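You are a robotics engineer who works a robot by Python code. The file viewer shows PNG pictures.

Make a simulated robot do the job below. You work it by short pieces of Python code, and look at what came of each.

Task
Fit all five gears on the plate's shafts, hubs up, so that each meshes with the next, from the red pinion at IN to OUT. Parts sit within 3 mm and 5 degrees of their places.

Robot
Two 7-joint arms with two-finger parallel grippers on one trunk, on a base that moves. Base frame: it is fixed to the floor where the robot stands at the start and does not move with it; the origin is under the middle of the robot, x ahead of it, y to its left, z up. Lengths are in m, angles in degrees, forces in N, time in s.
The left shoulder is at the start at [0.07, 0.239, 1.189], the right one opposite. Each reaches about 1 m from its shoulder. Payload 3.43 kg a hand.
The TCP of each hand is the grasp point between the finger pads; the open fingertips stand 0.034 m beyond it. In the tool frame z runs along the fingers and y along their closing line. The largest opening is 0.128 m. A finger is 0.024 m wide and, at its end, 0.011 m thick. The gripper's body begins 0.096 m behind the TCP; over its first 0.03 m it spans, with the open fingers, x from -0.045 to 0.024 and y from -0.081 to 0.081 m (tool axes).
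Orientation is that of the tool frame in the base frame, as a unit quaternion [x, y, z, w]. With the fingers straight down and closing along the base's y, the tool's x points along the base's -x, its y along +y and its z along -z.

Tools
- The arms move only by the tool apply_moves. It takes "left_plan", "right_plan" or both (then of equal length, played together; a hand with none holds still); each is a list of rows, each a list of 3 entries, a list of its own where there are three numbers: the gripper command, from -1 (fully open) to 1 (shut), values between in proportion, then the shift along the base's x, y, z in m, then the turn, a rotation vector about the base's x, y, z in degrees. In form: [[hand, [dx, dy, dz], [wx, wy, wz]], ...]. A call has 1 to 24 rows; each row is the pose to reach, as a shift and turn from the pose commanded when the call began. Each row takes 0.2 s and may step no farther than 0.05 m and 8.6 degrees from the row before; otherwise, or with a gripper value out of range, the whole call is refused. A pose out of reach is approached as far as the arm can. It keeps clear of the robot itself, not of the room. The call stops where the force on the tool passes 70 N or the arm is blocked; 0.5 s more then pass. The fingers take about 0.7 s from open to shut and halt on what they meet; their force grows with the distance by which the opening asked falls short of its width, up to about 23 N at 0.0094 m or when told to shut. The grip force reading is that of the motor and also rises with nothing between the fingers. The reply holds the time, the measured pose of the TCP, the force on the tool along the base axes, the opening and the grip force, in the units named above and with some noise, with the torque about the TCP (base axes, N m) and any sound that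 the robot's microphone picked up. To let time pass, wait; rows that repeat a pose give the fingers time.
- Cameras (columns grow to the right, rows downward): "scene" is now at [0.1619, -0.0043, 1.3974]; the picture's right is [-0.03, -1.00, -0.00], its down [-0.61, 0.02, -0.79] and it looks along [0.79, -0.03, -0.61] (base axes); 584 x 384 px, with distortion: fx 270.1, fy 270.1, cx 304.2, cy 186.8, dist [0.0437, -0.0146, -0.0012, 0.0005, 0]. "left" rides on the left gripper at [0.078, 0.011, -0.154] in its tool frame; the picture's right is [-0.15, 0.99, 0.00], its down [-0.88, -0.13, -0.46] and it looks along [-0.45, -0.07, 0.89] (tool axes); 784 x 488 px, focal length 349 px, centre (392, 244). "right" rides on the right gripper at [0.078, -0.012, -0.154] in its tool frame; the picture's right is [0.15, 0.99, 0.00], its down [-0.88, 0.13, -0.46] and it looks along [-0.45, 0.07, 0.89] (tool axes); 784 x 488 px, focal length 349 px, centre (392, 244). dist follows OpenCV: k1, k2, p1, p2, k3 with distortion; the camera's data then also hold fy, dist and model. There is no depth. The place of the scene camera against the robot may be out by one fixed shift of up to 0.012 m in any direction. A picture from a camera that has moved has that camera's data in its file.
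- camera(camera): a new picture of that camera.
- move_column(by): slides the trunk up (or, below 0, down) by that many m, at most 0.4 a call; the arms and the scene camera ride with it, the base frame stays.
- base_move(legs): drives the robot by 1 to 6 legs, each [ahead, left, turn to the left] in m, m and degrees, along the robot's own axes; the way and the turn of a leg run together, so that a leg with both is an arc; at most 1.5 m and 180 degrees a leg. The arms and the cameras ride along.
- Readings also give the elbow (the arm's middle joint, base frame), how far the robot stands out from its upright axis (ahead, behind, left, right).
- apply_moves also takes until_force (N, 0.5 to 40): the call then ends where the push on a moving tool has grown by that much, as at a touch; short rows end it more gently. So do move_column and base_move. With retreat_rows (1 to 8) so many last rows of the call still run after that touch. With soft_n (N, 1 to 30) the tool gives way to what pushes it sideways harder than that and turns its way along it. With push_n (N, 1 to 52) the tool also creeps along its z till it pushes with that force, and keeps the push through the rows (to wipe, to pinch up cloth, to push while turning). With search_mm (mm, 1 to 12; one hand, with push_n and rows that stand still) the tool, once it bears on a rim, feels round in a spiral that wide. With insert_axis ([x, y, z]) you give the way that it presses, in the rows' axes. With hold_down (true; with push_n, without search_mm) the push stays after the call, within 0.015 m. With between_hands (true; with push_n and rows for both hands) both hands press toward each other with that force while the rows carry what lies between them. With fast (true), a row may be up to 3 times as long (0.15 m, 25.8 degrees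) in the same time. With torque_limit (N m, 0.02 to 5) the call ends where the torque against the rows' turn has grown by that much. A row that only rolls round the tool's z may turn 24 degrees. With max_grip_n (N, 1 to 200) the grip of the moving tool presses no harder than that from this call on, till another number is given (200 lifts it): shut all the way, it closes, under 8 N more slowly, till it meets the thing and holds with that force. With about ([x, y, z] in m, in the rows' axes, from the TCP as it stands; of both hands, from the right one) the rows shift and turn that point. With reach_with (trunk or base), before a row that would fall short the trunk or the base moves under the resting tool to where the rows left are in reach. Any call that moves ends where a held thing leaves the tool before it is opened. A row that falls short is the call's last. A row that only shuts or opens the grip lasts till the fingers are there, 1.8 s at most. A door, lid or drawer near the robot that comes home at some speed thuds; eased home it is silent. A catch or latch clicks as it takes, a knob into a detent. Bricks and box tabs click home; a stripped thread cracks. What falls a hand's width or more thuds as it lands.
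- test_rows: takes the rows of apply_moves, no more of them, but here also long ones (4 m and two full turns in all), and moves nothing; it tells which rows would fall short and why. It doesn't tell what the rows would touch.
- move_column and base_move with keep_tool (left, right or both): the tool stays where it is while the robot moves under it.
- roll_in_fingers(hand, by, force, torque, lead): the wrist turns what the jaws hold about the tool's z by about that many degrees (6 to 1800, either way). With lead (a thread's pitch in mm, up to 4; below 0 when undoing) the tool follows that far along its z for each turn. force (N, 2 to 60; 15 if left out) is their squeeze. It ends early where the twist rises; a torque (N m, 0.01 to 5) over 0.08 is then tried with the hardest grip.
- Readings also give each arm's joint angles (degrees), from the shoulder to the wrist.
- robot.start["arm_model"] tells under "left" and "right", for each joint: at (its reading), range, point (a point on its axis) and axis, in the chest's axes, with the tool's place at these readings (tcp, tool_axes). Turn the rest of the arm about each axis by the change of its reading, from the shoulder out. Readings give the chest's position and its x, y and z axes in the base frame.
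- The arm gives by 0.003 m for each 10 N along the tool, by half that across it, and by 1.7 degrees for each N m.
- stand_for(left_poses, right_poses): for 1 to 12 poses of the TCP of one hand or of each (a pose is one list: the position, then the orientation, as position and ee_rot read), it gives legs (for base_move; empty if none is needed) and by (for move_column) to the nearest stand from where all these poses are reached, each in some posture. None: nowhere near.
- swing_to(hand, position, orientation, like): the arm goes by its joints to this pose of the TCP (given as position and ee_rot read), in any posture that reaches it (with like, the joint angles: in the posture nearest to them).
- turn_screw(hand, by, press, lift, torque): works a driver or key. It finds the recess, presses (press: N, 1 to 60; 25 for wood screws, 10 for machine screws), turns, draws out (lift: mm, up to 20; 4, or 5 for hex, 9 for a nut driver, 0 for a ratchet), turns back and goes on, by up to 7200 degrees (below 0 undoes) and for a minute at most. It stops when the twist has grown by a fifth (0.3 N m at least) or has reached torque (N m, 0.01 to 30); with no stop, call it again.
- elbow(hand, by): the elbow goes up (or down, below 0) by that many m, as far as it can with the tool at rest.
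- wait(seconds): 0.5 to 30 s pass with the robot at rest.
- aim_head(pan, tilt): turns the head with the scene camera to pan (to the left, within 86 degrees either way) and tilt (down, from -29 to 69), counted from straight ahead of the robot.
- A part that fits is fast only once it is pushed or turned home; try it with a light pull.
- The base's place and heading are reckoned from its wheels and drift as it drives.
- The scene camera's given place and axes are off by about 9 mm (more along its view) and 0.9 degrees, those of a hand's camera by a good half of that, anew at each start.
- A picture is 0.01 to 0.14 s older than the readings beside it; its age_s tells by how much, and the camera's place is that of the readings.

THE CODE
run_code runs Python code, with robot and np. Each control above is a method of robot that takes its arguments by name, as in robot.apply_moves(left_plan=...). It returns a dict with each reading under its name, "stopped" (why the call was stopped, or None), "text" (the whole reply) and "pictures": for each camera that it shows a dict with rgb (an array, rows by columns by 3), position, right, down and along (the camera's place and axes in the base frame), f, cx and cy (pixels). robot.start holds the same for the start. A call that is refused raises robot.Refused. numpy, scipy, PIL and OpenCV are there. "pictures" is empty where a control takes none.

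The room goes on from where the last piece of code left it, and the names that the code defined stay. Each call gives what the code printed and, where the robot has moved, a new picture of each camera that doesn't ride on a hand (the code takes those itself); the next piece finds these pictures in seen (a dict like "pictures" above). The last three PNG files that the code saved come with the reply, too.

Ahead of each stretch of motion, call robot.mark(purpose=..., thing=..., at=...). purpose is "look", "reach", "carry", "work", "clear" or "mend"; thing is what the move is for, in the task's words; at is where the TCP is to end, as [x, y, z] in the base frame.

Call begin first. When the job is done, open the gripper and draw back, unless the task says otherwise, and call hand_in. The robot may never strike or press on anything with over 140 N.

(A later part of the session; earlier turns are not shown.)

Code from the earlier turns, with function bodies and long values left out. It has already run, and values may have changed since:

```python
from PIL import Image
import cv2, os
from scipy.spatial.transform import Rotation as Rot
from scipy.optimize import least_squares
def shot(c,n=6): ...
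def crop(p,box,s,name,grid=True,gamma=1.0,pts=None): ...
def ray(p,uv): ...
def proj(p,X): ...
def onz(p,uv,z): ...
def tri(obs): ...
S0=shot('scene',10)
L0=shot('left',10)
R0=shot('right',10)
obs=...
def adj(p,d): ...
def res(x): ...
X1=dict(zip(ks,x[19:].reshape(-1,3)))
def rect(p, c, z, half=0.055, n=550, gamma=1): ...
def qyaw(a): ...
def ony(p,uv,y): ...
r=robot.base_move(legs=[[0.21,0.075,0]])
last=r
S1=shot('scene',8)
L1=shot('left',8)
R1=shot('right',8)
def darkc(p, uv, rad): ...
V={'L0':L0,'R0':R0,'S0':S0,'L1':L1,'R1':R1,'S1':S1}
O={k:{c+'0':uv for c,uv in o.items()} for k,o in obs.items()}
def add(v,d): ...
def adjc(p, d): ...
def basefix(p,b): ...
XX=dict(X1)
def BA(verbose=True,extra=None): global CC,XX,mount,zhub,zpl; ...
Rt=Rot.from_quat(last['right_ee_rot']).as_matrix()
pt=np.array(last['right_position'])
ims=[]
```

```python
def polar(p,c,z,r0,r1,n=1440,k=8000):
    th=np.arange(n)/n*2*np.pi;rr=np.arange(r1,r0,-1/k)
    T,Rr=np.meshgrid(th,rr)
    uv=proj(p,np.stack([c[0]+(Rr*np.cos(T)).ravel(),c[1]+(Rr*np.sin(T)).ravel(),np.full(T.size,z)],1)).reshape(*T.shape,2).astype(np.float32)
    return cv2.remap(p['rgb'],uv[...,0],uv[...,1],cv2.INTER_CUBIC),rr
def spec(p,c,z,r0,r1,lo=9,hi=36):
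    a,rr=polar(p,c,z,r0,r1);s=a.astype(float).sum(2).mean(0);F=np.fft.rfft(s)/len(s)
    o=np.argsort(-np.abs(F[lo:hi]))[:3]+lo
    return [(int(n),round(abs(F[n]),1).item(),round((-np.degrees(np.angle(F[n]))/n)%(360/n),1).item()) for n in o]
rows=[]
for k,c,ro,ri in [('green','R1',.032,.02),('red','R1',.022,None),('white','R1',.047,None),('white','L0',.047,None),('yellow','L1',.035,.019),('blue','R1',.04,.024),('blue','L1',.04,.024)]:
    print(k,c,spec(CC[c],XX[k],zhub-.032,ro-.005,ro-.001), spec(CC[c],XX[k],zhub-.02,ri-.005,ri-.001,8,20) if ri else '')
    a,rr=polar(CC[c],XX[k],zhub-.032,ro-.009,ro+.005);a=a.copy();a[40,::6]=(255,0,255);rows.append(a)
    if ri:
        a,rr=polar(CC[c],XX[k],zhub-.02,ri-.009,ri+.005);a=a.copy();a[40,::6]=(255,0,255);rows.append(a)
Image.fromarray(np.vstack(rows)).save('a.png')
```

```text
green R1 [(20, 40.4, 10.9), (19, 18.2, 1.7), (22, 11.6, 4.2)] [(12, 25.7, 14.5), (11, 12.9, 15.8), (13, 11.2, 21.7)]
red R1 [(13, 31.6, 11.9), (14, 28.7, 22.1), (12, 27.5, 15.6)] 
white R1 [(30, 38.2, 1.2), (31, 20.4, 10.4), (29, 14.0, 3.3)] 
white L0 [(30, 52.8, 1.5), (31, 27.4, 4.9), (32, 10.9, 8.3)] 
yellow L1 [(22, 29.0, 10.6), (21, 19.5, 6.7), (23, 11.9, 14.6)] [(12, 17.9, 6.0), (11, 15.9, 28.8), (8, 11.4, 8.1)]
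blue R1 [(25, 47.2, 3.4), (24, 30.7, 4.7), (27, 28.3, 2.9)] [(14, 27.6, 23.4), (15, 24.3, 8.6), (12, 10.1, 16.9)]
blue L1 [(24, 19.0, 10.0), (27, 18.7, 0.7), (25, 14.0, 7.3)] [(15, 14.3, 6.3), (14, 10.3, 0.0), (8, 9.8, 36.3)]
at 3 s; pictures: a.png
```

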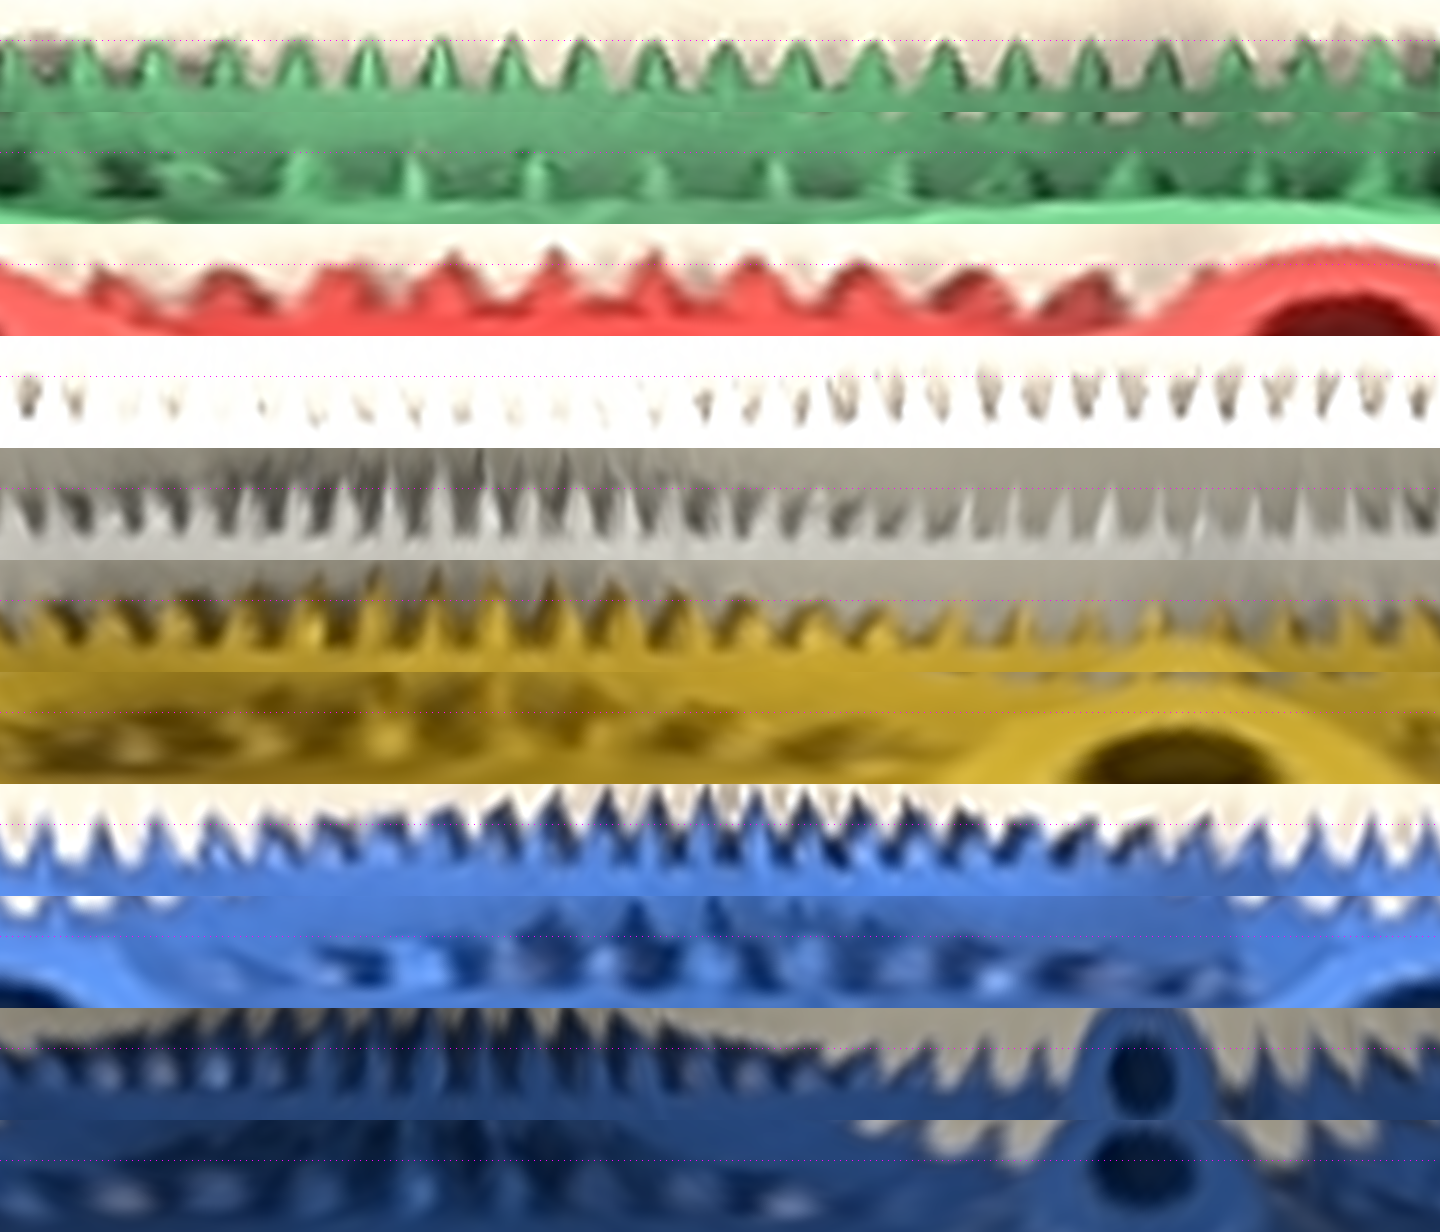

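```python
crop(R1,(120,172,300,345),7,'a.png',gamma=.8)
crop(R1,(485,205,665,392),7,'b.png',gamma=.7)
```

```text
at 3 s; pictures: a.png, b.png
```

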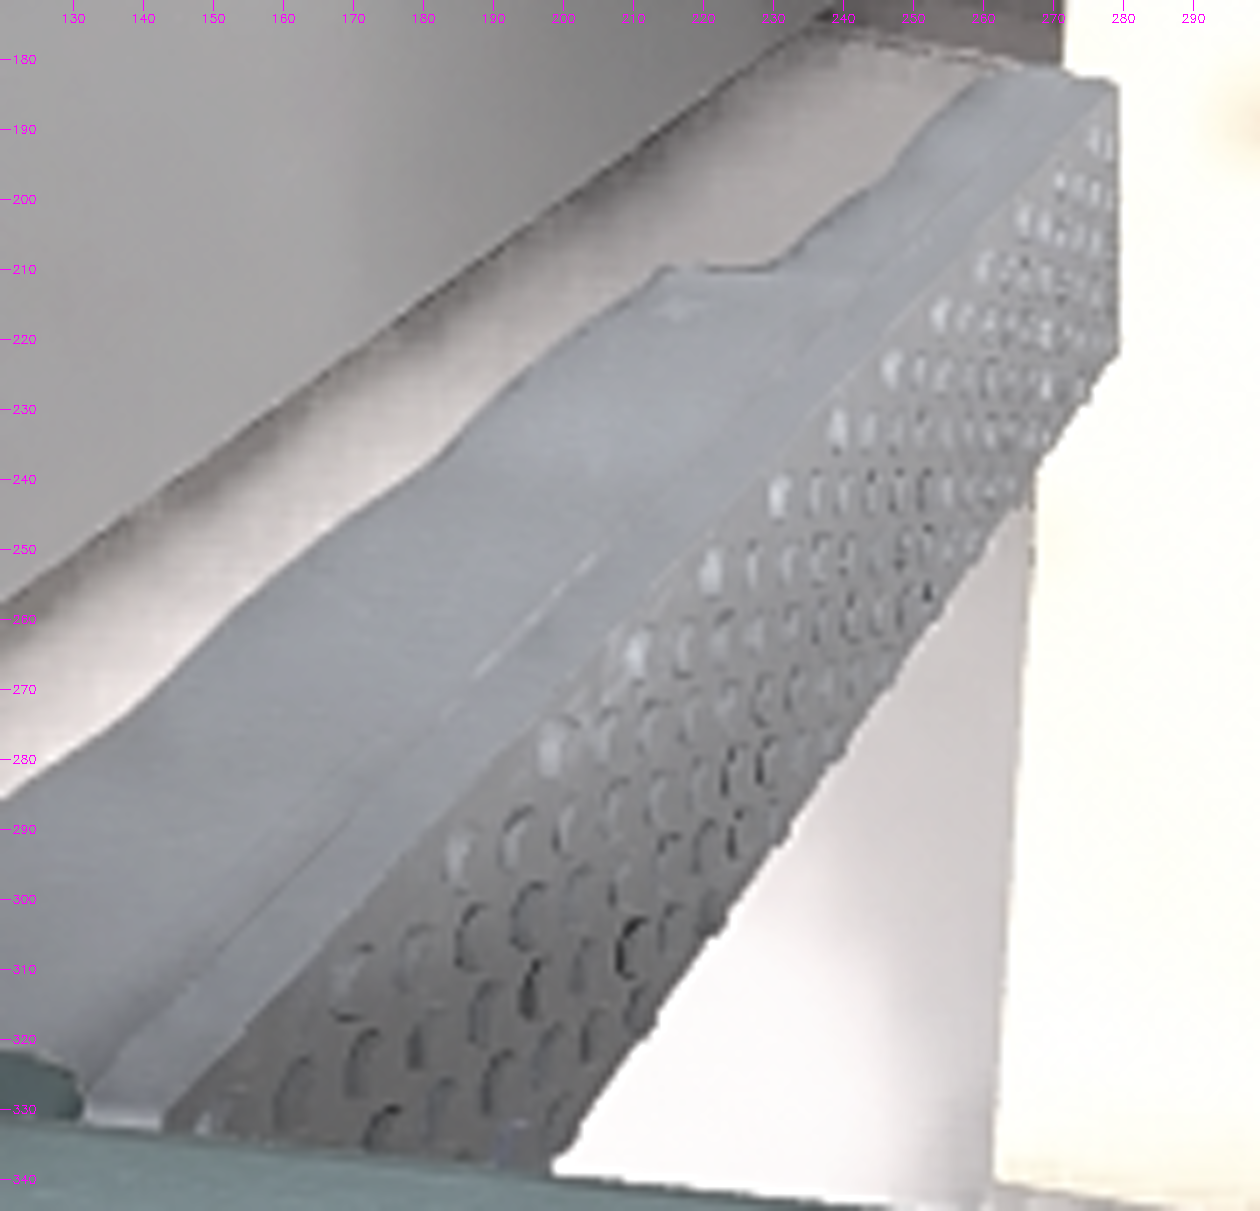

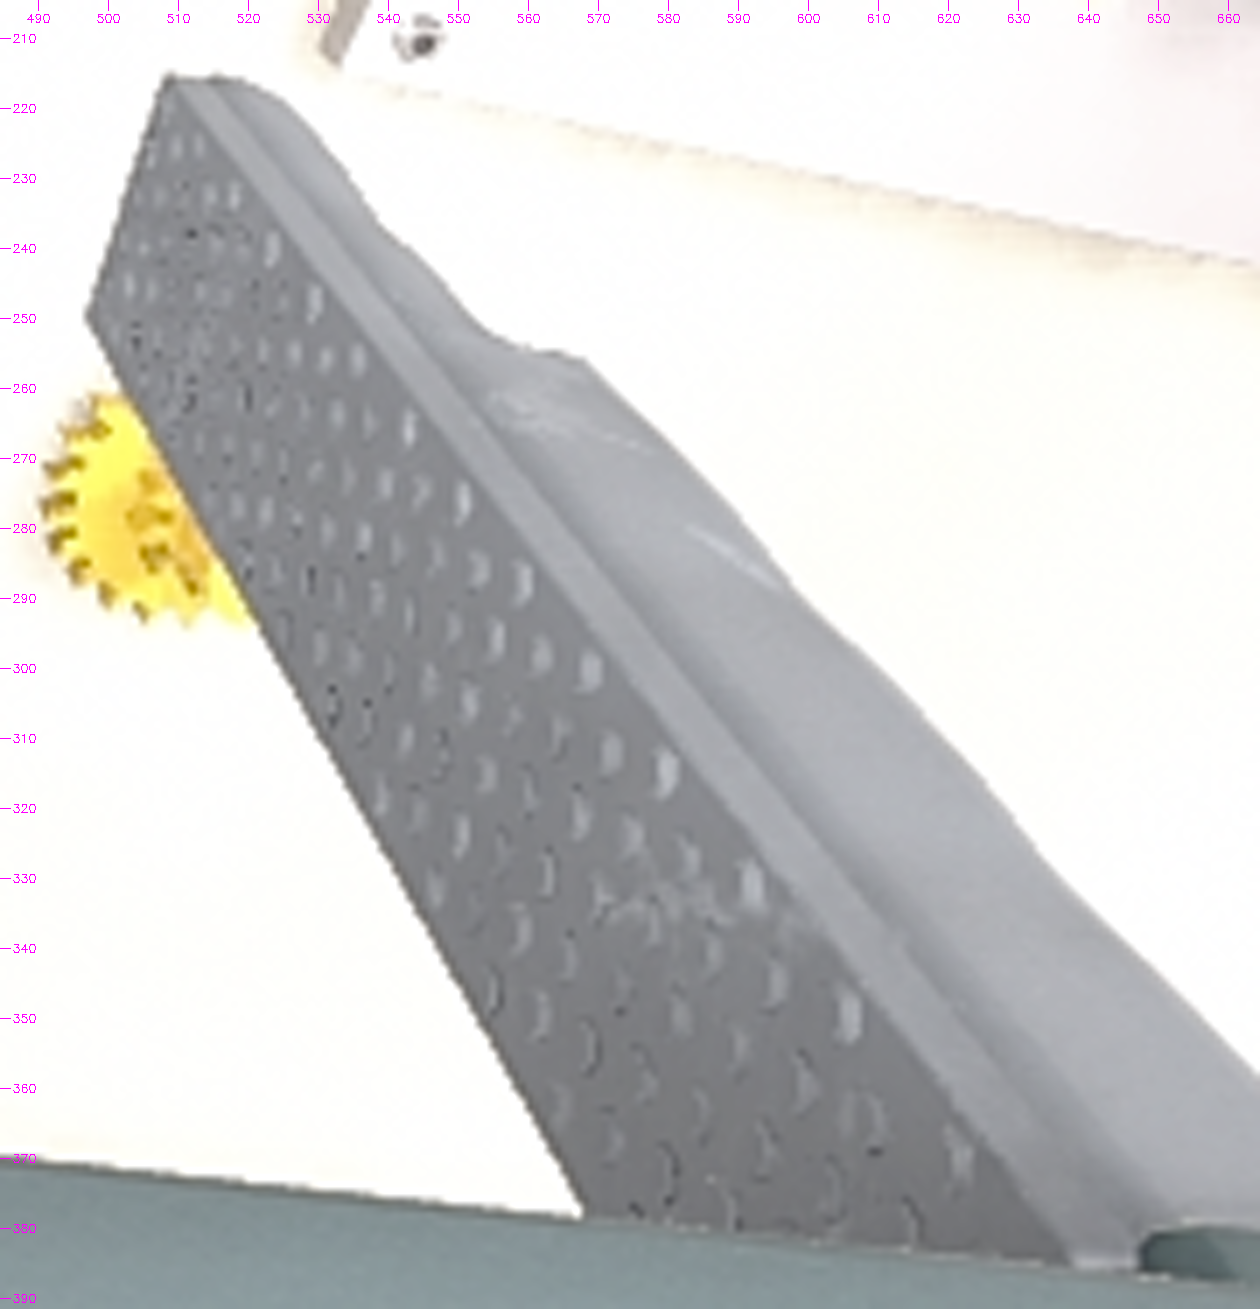

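```python
az=np.radians(8.39);el=np.radians(27.06)
def camtool(sg):
    al=np.array([-np.sin(el)*np.cos(az),sg*np.sin(el)*np.sin(az),np.cos(el)]);ri=np.array([sg*np.sin(az),np.cos(az),0])
    return dict(position=np.array([.078,-sg*.0115,-.154]),right=ri,along=al,down=np.cross(al,ri),f=349.,cx=391.5,cy=243.5)
CT=camtool(1);print(CT)
fin=[((1,-1),(279.3,183.3),(142.5,331)),((-1,-1),(279.6,222),(198,338.5)),((1,1),(508.4,215),(637.7,384)),((-1,1),(496.7,250),(568,378))]
def finres(d,w=.0118,h=.0639,zt=.034):
    c=adjc(CT,d);r=[]
    for (sx,sy),a,b in fin:
        A,B=proj(c,np.array([[sx*w,sy*h,zt],[sx*w,sy*h,-.06]]))
        n=(B-A)/np.linalg.norm(B-A);r+=list(A-a)+[n[0]*(b[1]-A[1])-n[1]*(b[0]-A[0])]
    return np.array(r)
so=least_squares(lambda x:np.r_[finres(x[:6],x[6])/.4,x[:3]/.003,x[3:6]/.005,(x[6]-.012)/.0005],np.r_[np.zeros(6),.012],x_scale=.001);print(so.x,so.fun)
wf=so.x[6]
ex=lambda m,X,C:finres(m['R'],wf)/.6
BA(extra=ex);print(finres(mount['R'],wf))
```

```text
{'position': array([ 0.078 , -0.0115, -0.154 ]), 'right': array([0.1459, 0.9893, 0.    ]), 'along': array([-0.4501,  0.0664,  0.8905]), 'down': array([-0.881 ,  0.1299, -0.4549]), 'f': 349.0, 'cx': 391.5, 'cy': 243.5}
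[-0.0008 -0.0023  0.005  -0.006  -0.0011  0.0018  0.0115] [ 0.5602  0.0607  0.032   0.0426  0.0583 -0.3139 -0.605  -0.484   0.0289
 -0.0725  0.8464  0.2608 -0.2746 -0.7581  1.66   -1.2068 -0.2226  0.3527
 -0.9136]
cost 61.183315512061924 147 {'L': array([-0.0002, -0.0042, -0.0028, -0.0061, -0.0064,  0.0038]), 'R': array([-0.001 , -0.0026,  0.0052, -0.0081, -0.0001,  0.0014]), 'S': array([-0.0024,  0.0127, -0.    , -0.003 ,  0.0027, -0.0037])} [-0.0019 -0.      0.0007] 0.8927542743252607 0.9218120912565013 sdR [0.0004 0.0003 0.0004 0.0018 0.0019 0.0018]
green [ 0.5982 -0.269   0.9218] [0.0008 0.0008 0.0027] {}
white [ 0.6367 -0.145   0.9217] [0.0009 0.0007 0.0026] {}
red [ 0.7242 -0.2831  0.9218] [0.0013 0.0009 0.0027] {}
yellow [0.8283 0.0115 0.9218] [0.0018 0.0015 0.0026] {}
s1 [0.6812 0.2843 0.9348] [0.0015 0.0029 0.0025] {}
s2 [0.6581 0.2371 0.9353] [0.0014 0.0027 0.0025] {'R0': (0.0, 0.6)}
s3 [0.6769 0.1853 0.9469] [0.0013 0.0023 0.0024] {}
s4 [0.6512 0.1415 0.9584] [0.0012 0.0021 0.0023] {}
s5 [0.6661 0.0809 0.9703] [0.0011 0.0017 0.0022] {}
pNI [0.603  0.33   0.8926] [0.0015 0.0033 0.0027] {'R0': (2.6, 0.5)}
pNO [0.58   0.0151 0.8927] [0.001  0.0015 0.0027] {'L0': (-0.7, 0.5)}
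pFO [0.727  0.0044 0.8927] [0.0013 0.0014 0.0027] {}
pFI [0.75   0.3198 0.8927] [0.0018 0.0032 0.0027] {'R1': (1.4, 0.2)}
scO [0.7177 0.0165 0.8946] [0.0013 0.0015 0.0027] {}
scI [0.7394 0.3098 0.8941] [0.0017 0.0032 0.0028] {}
pO [0.6022 0.078  0.8929] [0.0011 0.0018 0.0027] {'S0': (-0.6, 0.3)}
pIt [0.6364 0.3074 0.8929] [0.0015 0.0031 0.0027] {}
pIb [0.6108 0.3089 0.8928] [0.0014 0.0031 0.0027] {}
blue [ 0.8513 -0.2243  0.9219] [0.0019 0.001  0.0027] {}
[np.float64(0.05260016770193149), np.float64(0.05512648101803342), np.float64(0.05074374763744435), np.float64(0.062454720569967315)]
[-0.01   -0.2243  0.2665 -0.2145 -0.1736 -0.0972 -0.1449 -0.298  -0.0458
  0.0017  0.2377  0.1042]
at 3 s; pictures: none, as the robot has not moved
```

```python
def tcp_of(p,sg=1):
    ct=camtool(sg);M=np.stack([p['right'],p['down'],p['along']],1);u,_,vt=np.linalg.svd(M);M=u@vt
    Rt=M@np.stack([ct['right'],ct['down'],ct['along']],1).T
    return p['position']-Rt@ct['position'],Rot.from_matrix(Rt)
DOWN=Rot.from_quat([0,1,0,0])
def Ry(a): return Rot.from_euler('z',a,degrees=True)*DOWN
def dev(R): return (R*DOWN.inv()).as_rotvec(degrees=True)
def gw(w): return float(1-2*w/.128)
def ease(n):
    v=np.minimum(1,np.minimum(np.arange(n)+.6,n-np.arange(n)-.6)/2.5);return np.cumsum(v)/v.sum()
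def rows_line(p0,R0_,p1,R1_,g0,g1,n):
    w=(R1_*R0_.inv()).as_rotvec(degrees=True)
    return [[float(g0+(g1-g0)*s),((np.array(p1)-p0)*s).tolist(),(w*s).tolist()] for s in np.minimum(ease(n),1)]
def brief(r):
    print({k:r[k] for k in ['stopped','clock','right_position','right_wrist_force','right_torque','right_width','right_finger_force','right_joint angles','right_elbow','chest position']},dev(Rot.from_quat(r['right_ee_rot'])))
ps=np.array([robot.camera(camera='right')['pictures']['right']['position'] for _ in range(5)]);print(ps.std(0))
pR,RR=tcp_of(R1);pL,RL=tcp_of(L1,-1);print(pR,dev(RR),pL,dev(RL))
tR=np.array([*XX['red'][:2],1.0]);tL=np.array([.58,.53,1.13])
rp=rows_line(pR,RR,tR,Ry(0),-1,gw(.05),12);lp=rows_line(pL,RL,tL,Ry(-45),-1,-1,12)
t=robot.test_rows(left_plan=lp,right_plan=rp)['text'];print(t)
if 'every row is in reach' in t:
    robot.mark(purpose='reach',thing='red pinion',at=tR.tolist())
    last=robot.apply_moves(left_plan=lp,right_plan=rp);print(last['text'])
    cp,cR=tR.copy(),Ry(0)
    V['R2']=shot('right',8);V['L2']=shot('left',8)
    crop(V['R2'],(0,0,784,488),2,'a.png',gamma=1.3);crop(V['L2'],(0,0,784,488),2,'b.png')
    p_,R_=tcp_of(V['R2']);print(p_,dev(R_))
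```

```text
[0. 0. 0.]
[ 0.6483 -0.2025  1.1869] [ 0.0329  0.0233 -0.183 ] [0.808  0.2324 1.2014] [ 0.028  -0.0418 -0.1694]
every row is in reach
clock: 6.6
left_position: [0.5791, 0.5299, 1.1309]
left_ee_rot: [0.384, 0.923, 0.0, 0.0]
left_wrist_force: [-0.4, -0.1, 0.5]
left_torque: [0.01, -0.01, 0.0]
left_width: 0.128
left_finger_force: 0.1
left_joint angles: [114.5, 83.6, -83.2, 126.5, 111.7, -112.7, 2.4]
left_elbow: [0.3483, 0.7358, 1.2257]
right_position: [0.7224, -0.2825, 1.0013]
right_ee_rot: [0.001, 1.0, 0.001, 0.001]
right_wrist_force: [-0.6, -0.2, 0.5]
right_torque: [-0.02, -0.02, -0.01]
right_width: 0.0508
right_finger_force: 0.1
right_joint angles: [94.0, 63.1, -86.9, 116.7, -85.5, 94.7, -126.2]
right_elbow: [0.4935, -0.5363, 1.2084]
left joints allow a turn about the tool's z of: [170.0, -170.0]
right joints allow a turn about the tool's z of: [300.0, -40.0]
trunk travel left (down, up): [-0.669, 0.271]
robot x, y, heading: [0.205, 0.073, -0.2]
stands out: [0.574, 0.299, 0.736, 0.68]
chest position: [0.2072, 0.0751, 1.1902]
chest axes: [[1.0, -0.0038, -0.0028], [0.0038, 1.0, -0.0003], [0.0028, 0.0003, 1.0]]
head pan, tilt: [-1.9, 37.4]
[ 0.7226 -0.2829  1.0011] [ 0.1336 -0.1663 -0.0304]
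at 7 s; pictures: scene, a.png, b.png
```

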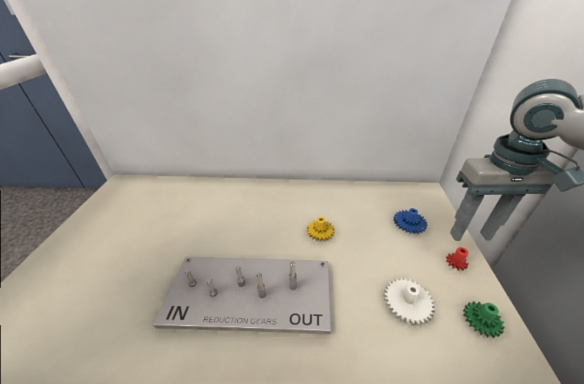

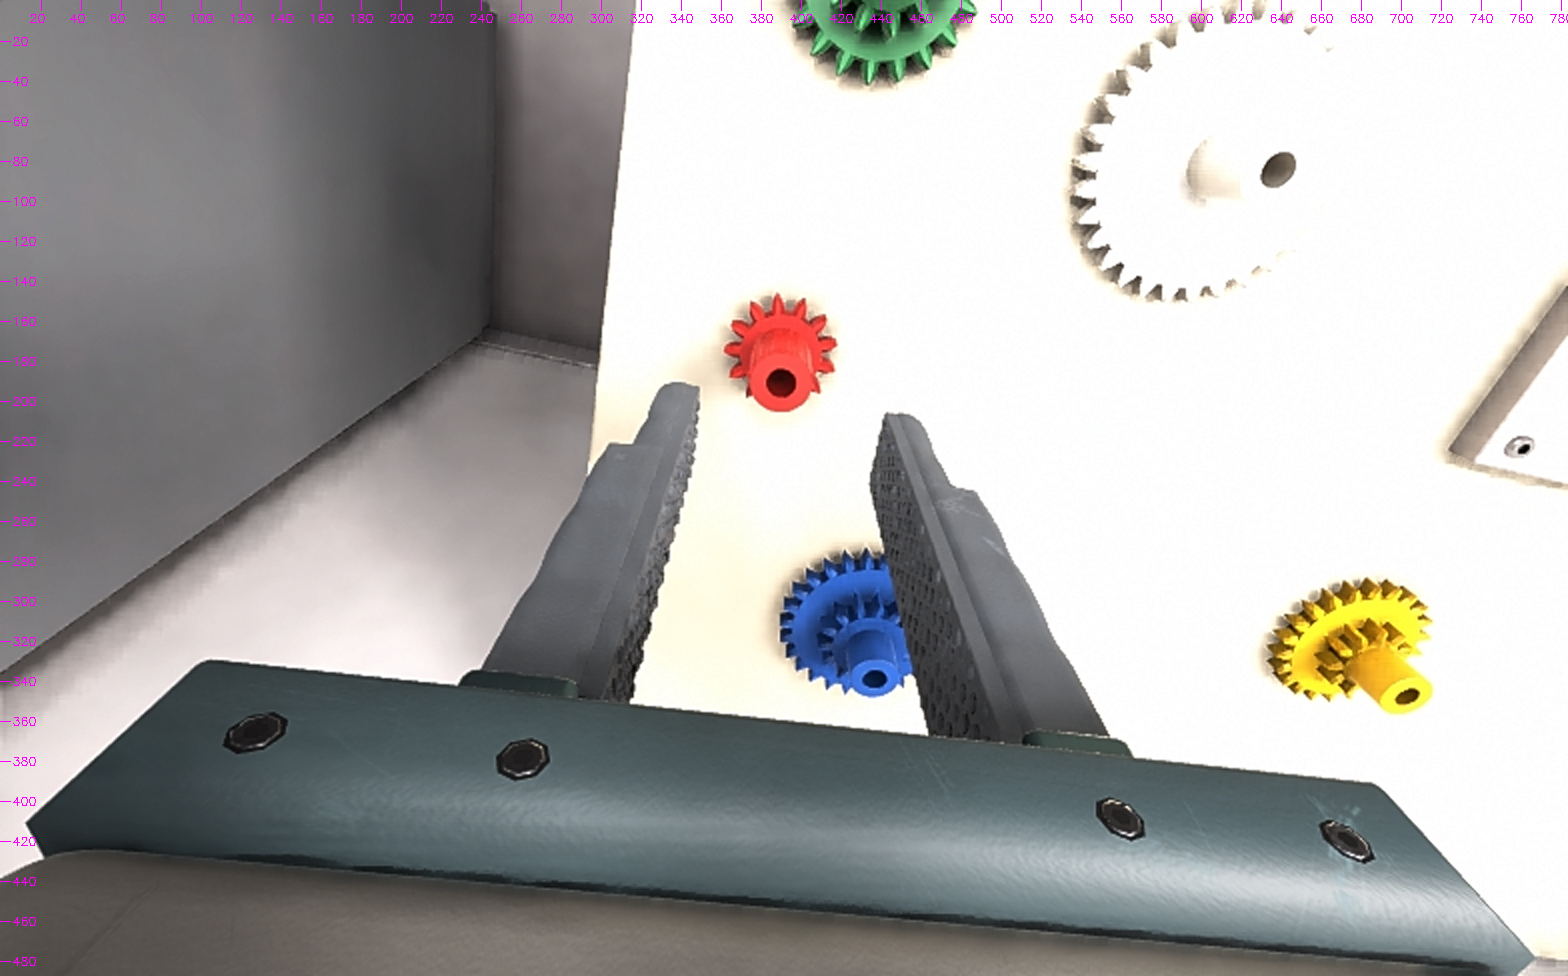

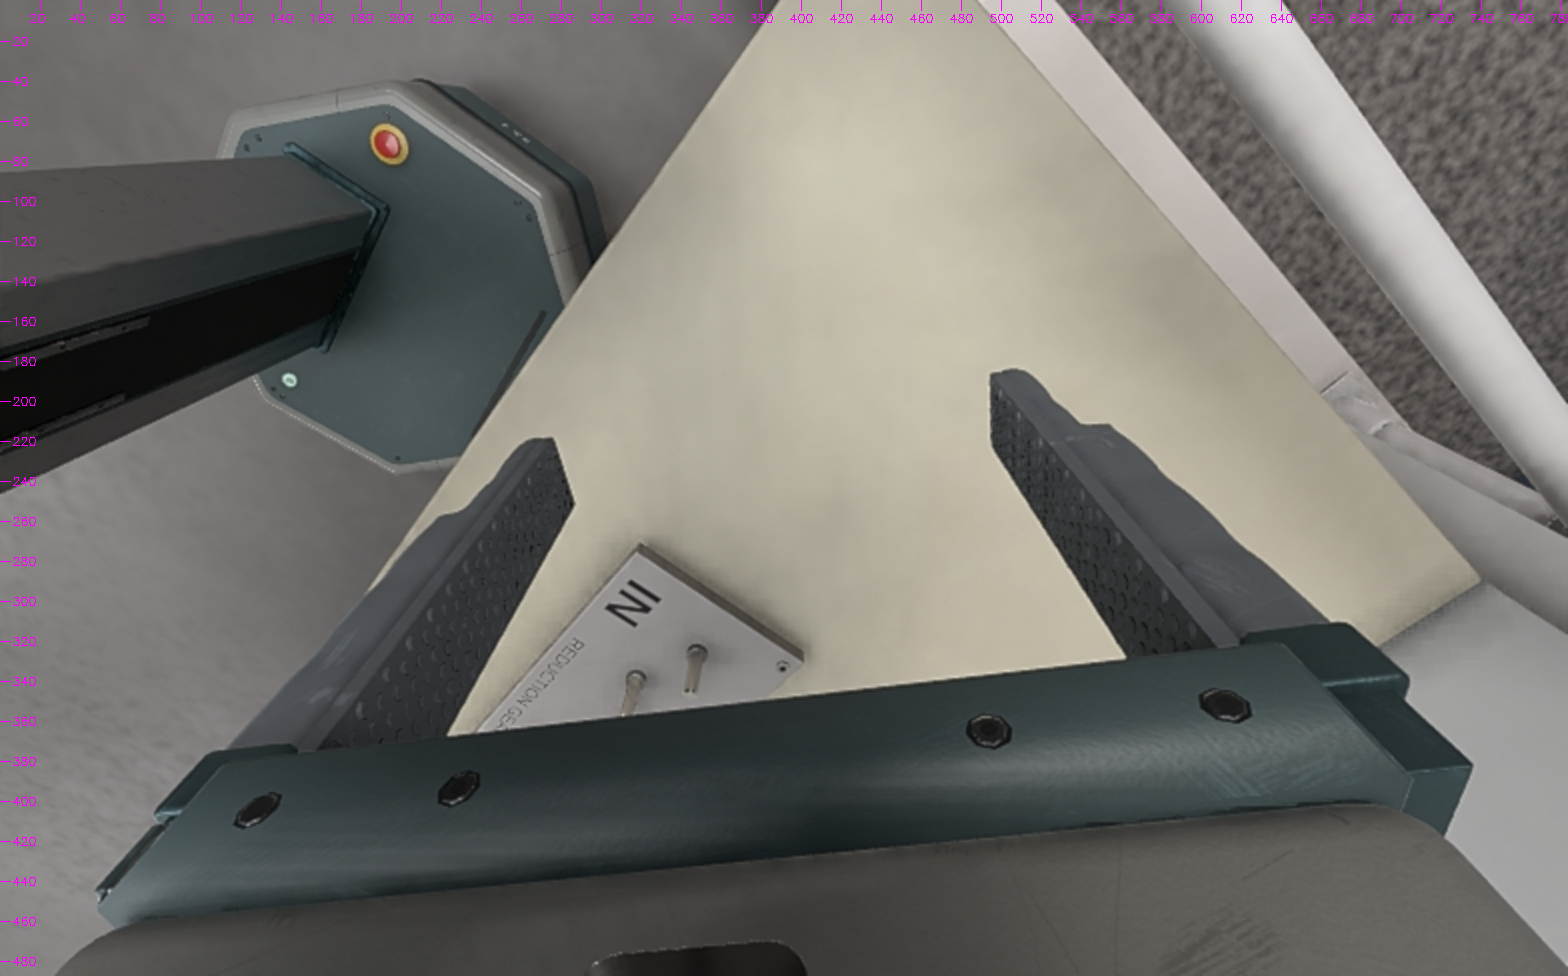

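```python
def bore(p,uv,rad):
    a=p['rgb'].astype(np.float32).max(2);u,v=uv
    for it in range(3):
        th=np.arange(48)/48*2*np.pi;rr=np.arange(0,rad*1.6,.1)
        s=cv2.remap(a,(u+np.outer(np.cos(th),rr)).astype(np.float32),(v+np.outer(np.sin(th),rr)).astype(np.float32),cv2.INTER_CUBIC)
        g=cv2.GaussianBlur(np.gradient(s,axis=1),(13,1),3);g[:,rr<rad*.5]=0;k=rr[g.argmax(1)]
        pts=np.stack([u+k*np.cos(th),v+k*np.sin(th)],1).astype(np.float32);e=cv2.fitEllipse(pts);u,v=e[0]
    return (round(u,2),round(v,2)),np.round(e[1],1)
d={}
for k,uv,rad in [('red',(390,191),7),('white',(638.5,84.5),8.5),('blue',(437,339),5.5),('yellow',(703,348),5.5)]:
    d[k],e=bore(V['R2'],uv,rad);print(k,d[k],e)
d['scO']=(759.3,223)
add('R2',d)
crop(V['L2'],(290,262,410,362),10,'a.png');crop(V['R2'],(350,135,430,215),12,'b.png',gamma=1.5);crop(V['R2'],(620,200,784,365),7,'c.png',gamma=2)
BA(extra=ex)
print([ony(CC['L2'],(668,100),y) for y in [.8,.85,.9]],[ony(CC['S0'],(0,65),y) for y in [.8,.85,.9]])
```

```text
red (390.15, 191.13) [14.2 14.9]
white (638.83, 84.55) [14.3 20.7]
blue (436.96, 339.12) [ 8.9 12.2]
yellow (703.3, 347.85) [ 6.8 12.5]
cost 64.5744979254548 157 {'L': array([ 0.0016, -0.0042, -0.0025, -0.006 , -0.0059,  0.0046]), 'R': array([-0.0009, -0.0024,  0.0051, -0.0069, -0.0006,  0.0023]), 'S': array([-0.0038,  0.0135, -0.0012, -0.0037,  0.0033, -0.0029])} [-0.0035 -0.0002  0.0003] 0.889842368222817 0.9187202272835022 sdR [0.0003 0.0003 0.0004 0.0016 0.0017 0.0017]
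green [ 0.5975 -0.2697  0.9187] [0.0006 0.0005 0.0012] {}
white [ 0.6362 -0.145   0.9187] [0.0006 0.0006 0.0012] {}
red [ 0.7242 -0.2841  0.9187] [0.0007 0.0005 0.0012] {}
yellow [0.8291 0.0121 0.9186] [0.0011 0.0011 0.0012] {}
s1 [0.6814 0.2867 0.9321] [0.0013 0.0019 0.0014] {}
s2 [0.6581 0.2392 0.9326] [0.0012 0.0017 0.0014] {'R0': (0.0, 0.6)}
s3 [0.677  0.1871 0.9443] [0.0011 0.0015 0.0013] {}
s4 [0.6511 0.1431 0.956 ] [0.001  0.0014 0.0013] {}
s5 [0.666  0.0821 0.9679] [0.0009 0.0011 0.0012] {}
pNI [0.6028 0.3328 0.8897] [0.0014 0.0021 0.0014] {'R0': (2.5, 0.5)}
pNO [0.5793 0.0162 0.8898] [0.0008 0.001  0.0014] {'L0': (-0.7, 0.4)}
pFO [0.7272 0.0052 0.8897] [0.0009 0.001  0.0014] {'L1': (-0.6, -0.1)}
pFI [0.7505 0.3223 0.8898] [0.0014 0.002  0.0014] {'R1': (1.5, 0.3)}
scO [0.7177 0.0175 0.8918] [0.0009 0.001  0.0013] {}
scI [0.7399 0.3123 0.8911] [0.0014 0.002  0.0015] {}
pO [0.6017 0.0794 0.89  ] [0.0009 0.0012 0.0014] {'S0': (-0.7, 0.3)}
pIt [0.6364 0.31   0.8899] [0.0013 0.002  0.0014] {}
pIb [0.6106 0.3116 0.8899] [0.0013 0.002  0.0014] {}
blue [ 0.852  -0.2248  0.9188] [0.0011 0.0006 0.0012] {}
[np.float64(0.05283840966606204), np.float64(0.055459073052875396), np.float64(0.05100834427304613), np.float64(0.06279304024071317)]
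[array([0.8969, 0.8   , 0.7157]), array([0.987 , 0.85  , 0.5756]), array([1.0771, 0.9   , 0.4354])] [array([0.9803, 0.8   , 1.1788]), array([1.0322, 0.85  , 1.1658]), array([1.0841, 0.9   , 1.1527])]
at 7 s; pictures: a.png, b.png, c.png
```

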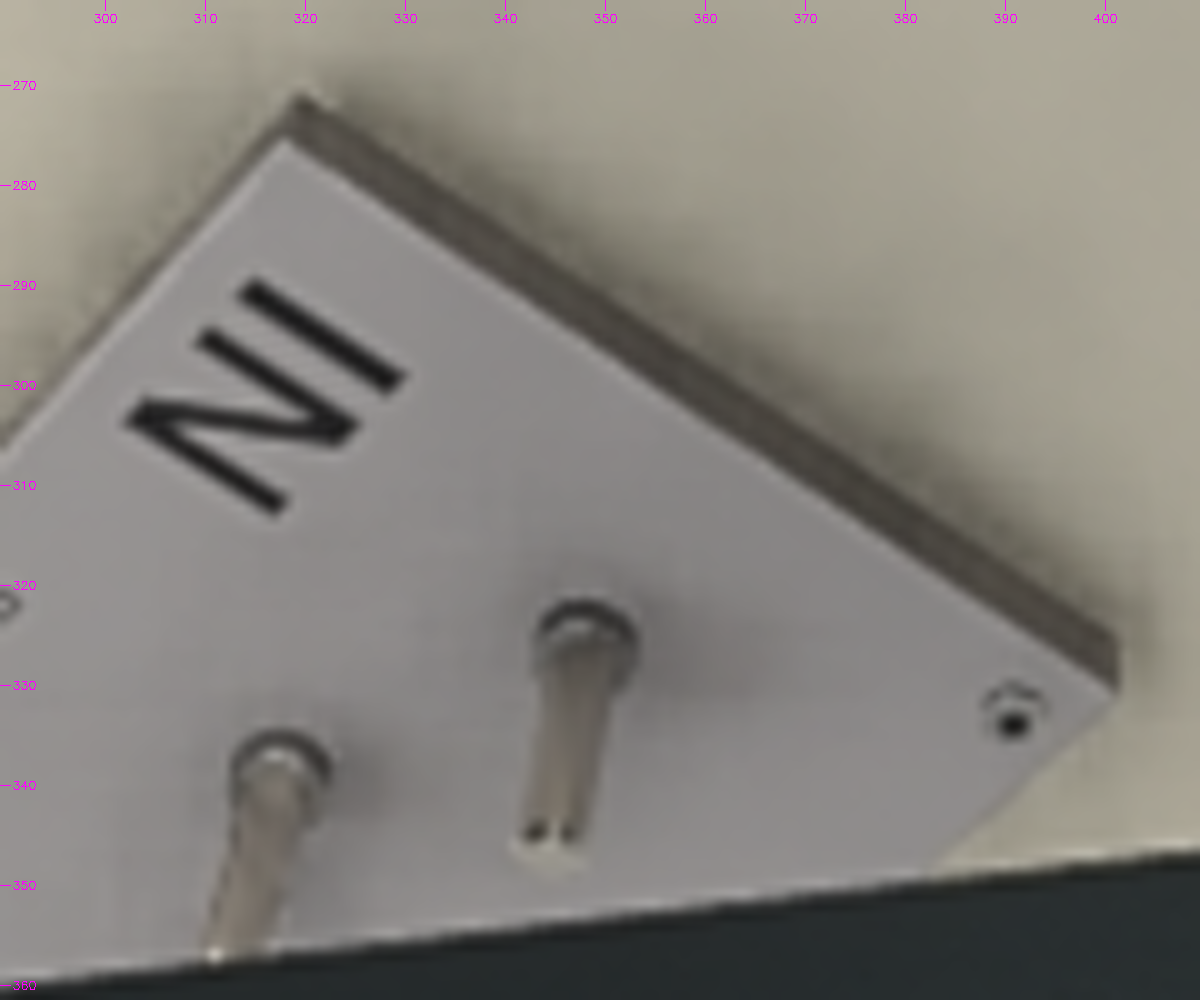

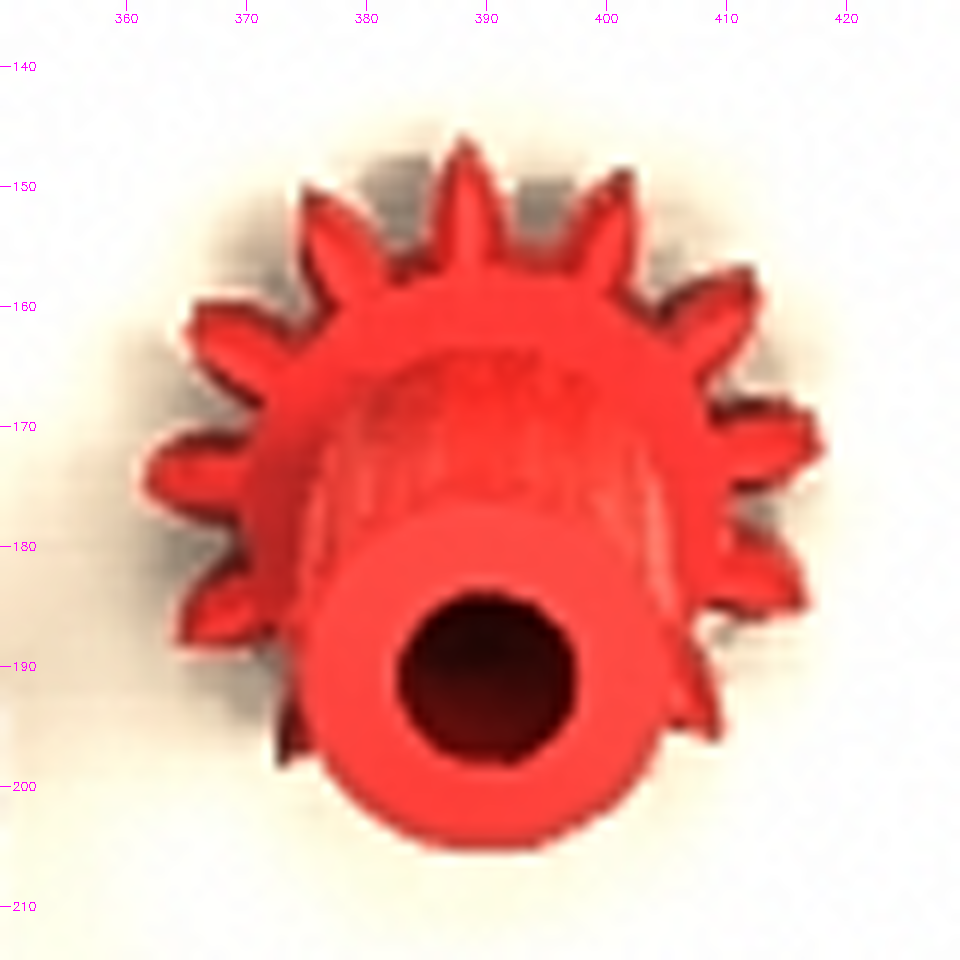

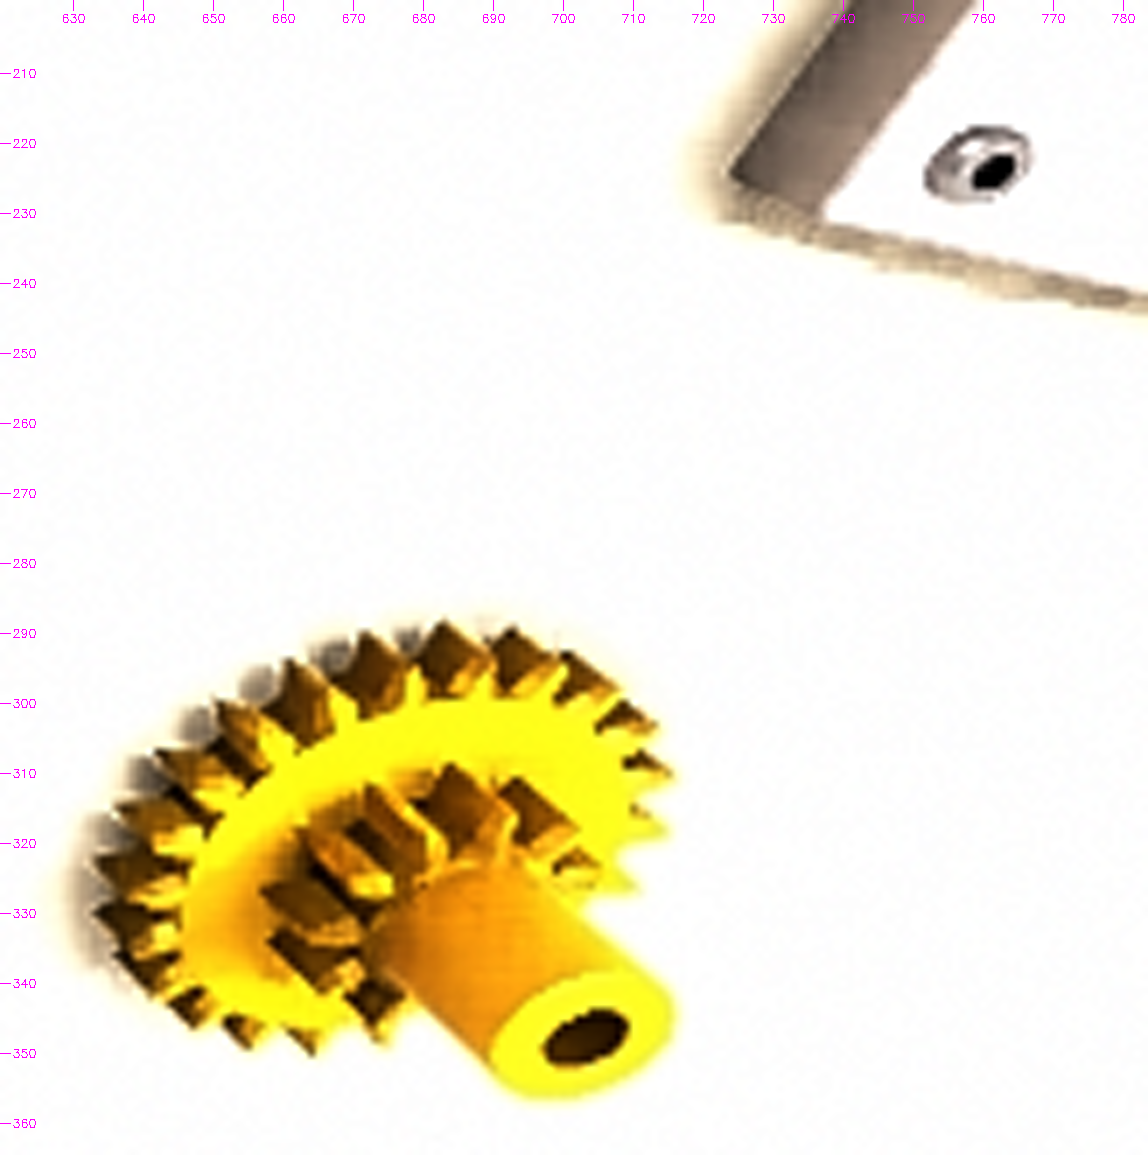

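```python
add('L2',dict(pNI=(317.7,275.3),pFI=(401.4,331),pIb=(314,290.2),pIt=(329.3,300.1),scI=(390.8,333.1),s1=(344.4,346.6)))
add('R2',dict(pFO=(736.8,231.2)))
del O['pNI']['R0'],O['pFI']['R1']
BA(False,ex);print(XX['red'],XX['s1'],zpl,zhub)
def zat(p,uv,xy):
    d=ray(p,uv);t=(np.array(xy[:2])-p['position'][:2])@d[:2]/(d[:2]@d[:2]);return (p['position']+t*d)[2]
print('table',zat(CC['R2'],(723.6,224.6),XX['pFO']),zat(CC['L2'],(319.6,270.6),XX['pNI']),zat(CC['L2'],(401.2,325),XX['pFI']))
def now():
    return tcp_of(robot.camera(camera='right')['pictures']['right'])
p0,R0_=now()
t=np.array([*XX['red'][:2],zhub+.018])
rows=rows_line(p0,R0_,t,Ry(0),gw(.05),gw(.04),5)
rows+=[[1,rows[-1][1],rows[-1][2]]]
robot.mark(purpose='reach',thing='red pinion',at=t.tolist())
last=robot.apply_moves(right_plan=rows);brief(last)
G1=shot('right',6);p_,R_=tcp_of(G1);print(t,p_,dev(R_))
crop(G1,(320,150,470,290),7,'a.png',gamma=1.3)
```

```text
[ 0.7243 -0.2841  0.918 ] [0.6796 0.2875 0.9318] 0.8896551680111064 0.9180620098105234
table 0.8768364734607157 0.8755596273010695 0.8756619167892683
{'stopped': None, 'clock': 8.5, 'right_position': [0.7237, -0.2834, 0.9367], 'right_wrist_force': [0.5, -0.4, -0.4], 'right_torque': [0.0, -0.02, 0.0], 'right_width': 0.0, 'right_finger_force': 18.1, 'right_joint angles': [87.4, 63.0, -89.1, 116.5, -91.6, 89.5, -126.6], 'right_elbow': [0.4988, -0.533, 1.1787], 'chest position': [0.2072, 0.0751, 1.1902]} [-0.2292  0.3438 -0.2292]
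[ 0.7243 -0.2841  0.9361] [ 0.7249 -0.2826  0.9364] [-0.0723  0.2951 -0.0194]
at 9 s; pictures: scene, a.png
```

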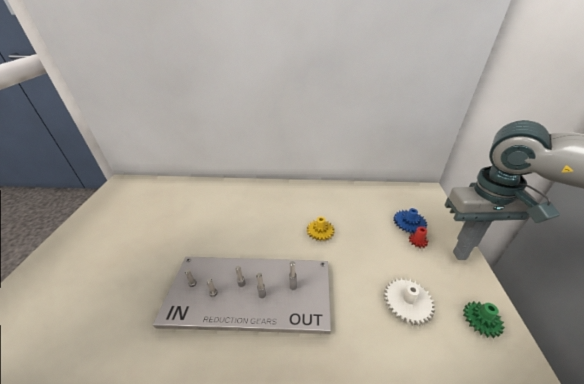

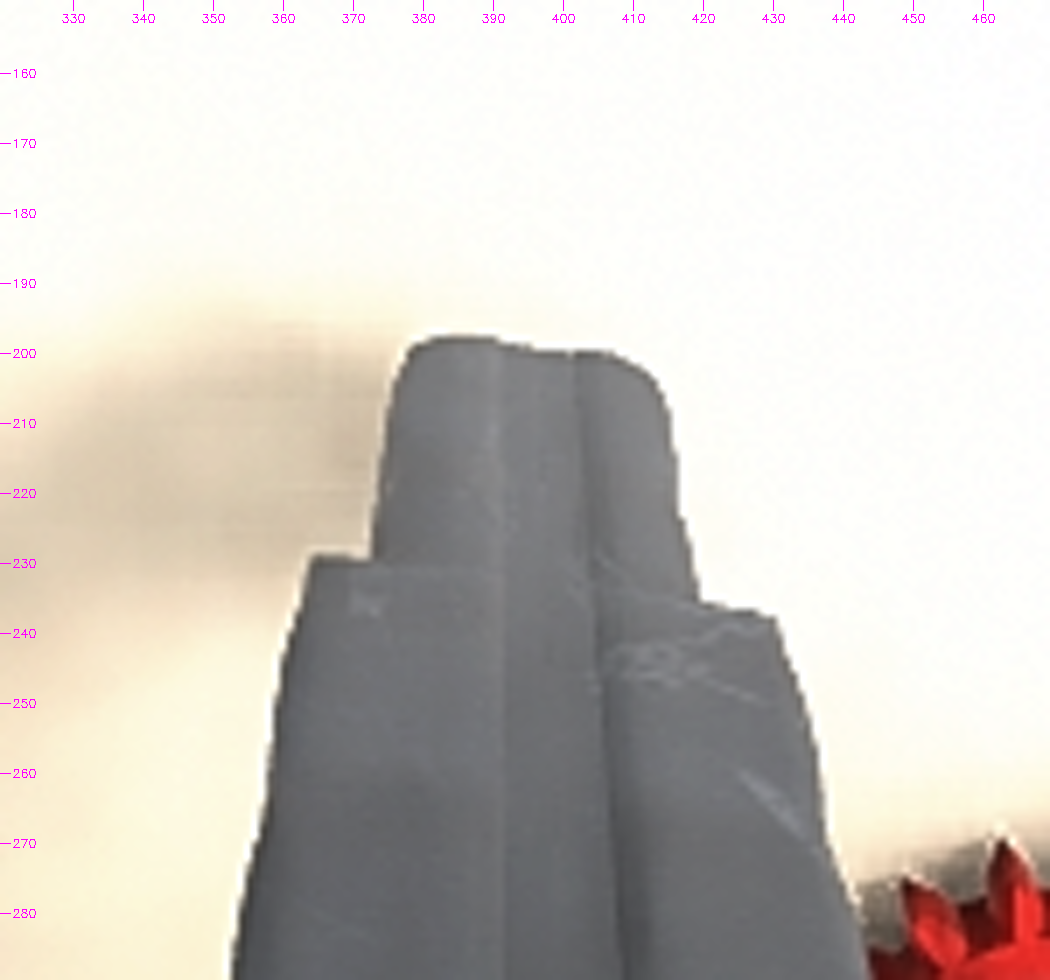

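```python
print(last['text'])
V['R3']=G1;V['S3']=shot('scene',8)
crop(G1,(0,0,784,488),2,'a.png',gamma=1.3)
crop(V['S3'],(380,190,490,275),12,'b.png')
crop(G1,(400,255,560,390),8,'c.png')
print(rows)
```

```text
clock: 8.5
left_position: [0.5791, 0.5298, 1.131]
left_ee_rot: [0.384, 0.923, 0.0, 0.0]
left_wrist_force: [0.0, -0.4, -0.5]
left_torque: [0.02, 0.03, 0.01]
left_width: 0.128
left_finger_force: 0.0
left_joint angles: [114.5, 83.6, -83.2, 126.5, 111.7, -112.7, 2.4]
left_elbow: [0.3483, 0.7358, 1.2257]
right_position: [0.7237, -0.2834, 0.9367]
right_ee_rot: [0.002, 1.0, -0.002, -0.003]
right_wrist_force: [0.5, -0.4, -0.4]
right_torque: [0.0, -0.02, 0.0]
right_width: 0.0
right_finger_force: 18.1
right_joint angles: [87.4, 63.0, -89.1, 116.5, -91.6, 89.5, -126.6]
right_elbow: [0.4988, -0.533, 1.1787]
right joints allow a turn about the tool's z of: [300.0, -40.0]
trunk travel left (down, up): [-0.669, 0.271]
robot x, y, heading: [0.205, 0.073, -0.2]
stands out: [0.578, 0.299, 0.736, 0.679]
chest position: [0.2072, 0.0751, 1.1902]
chest axes: [[1.0, -0.0038, -0.0028], [0.0038, 1.0, -0.0003], [0.0028, 0.0003, 1.0]]
head pan, tilt: [-1.9, 37.4]
[[0.2333984375, [0.00016524733635008698, -0.0001153941302916156, -0.006093023523190473], [-0.01252718894004692, 0.015591972874277986, 0.002850380531009335]], [0.2724609375, [0.0006059068999503189, -0.0004231118110692572, -0.0223410862516984], [-0.04593302611350538, 0.057170567205685946, 0.010451395280367561]], [0.3310546875, [0.0012668962453506666, -0.0008846883322357195, -0.04671318034446029], [-0.09604178187369304, 0.11953845870279786, 0.021852917404404898]], [0.365234375, [0.0016524733635008698, -0.001153941302916156, -0.06093023523190473], [-0.1252718894004692, 0.15591972874277985, 0.028503805310093347]], [0.375, [0.0017626382544009278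, -0.0012308707231105664, -0.06499225091403171], [-0.13362334869383383, 0.16631437732563184, 0.030404058997432905]], [1, [0.0017626382544009278, -0.0012308707231105664, -0.06499225091403171], [-0.13362334869383383, 0.16631437732563184, 0.030404058997432905]]]
at 9 s; pictures: a.png, b.png, c.png
```

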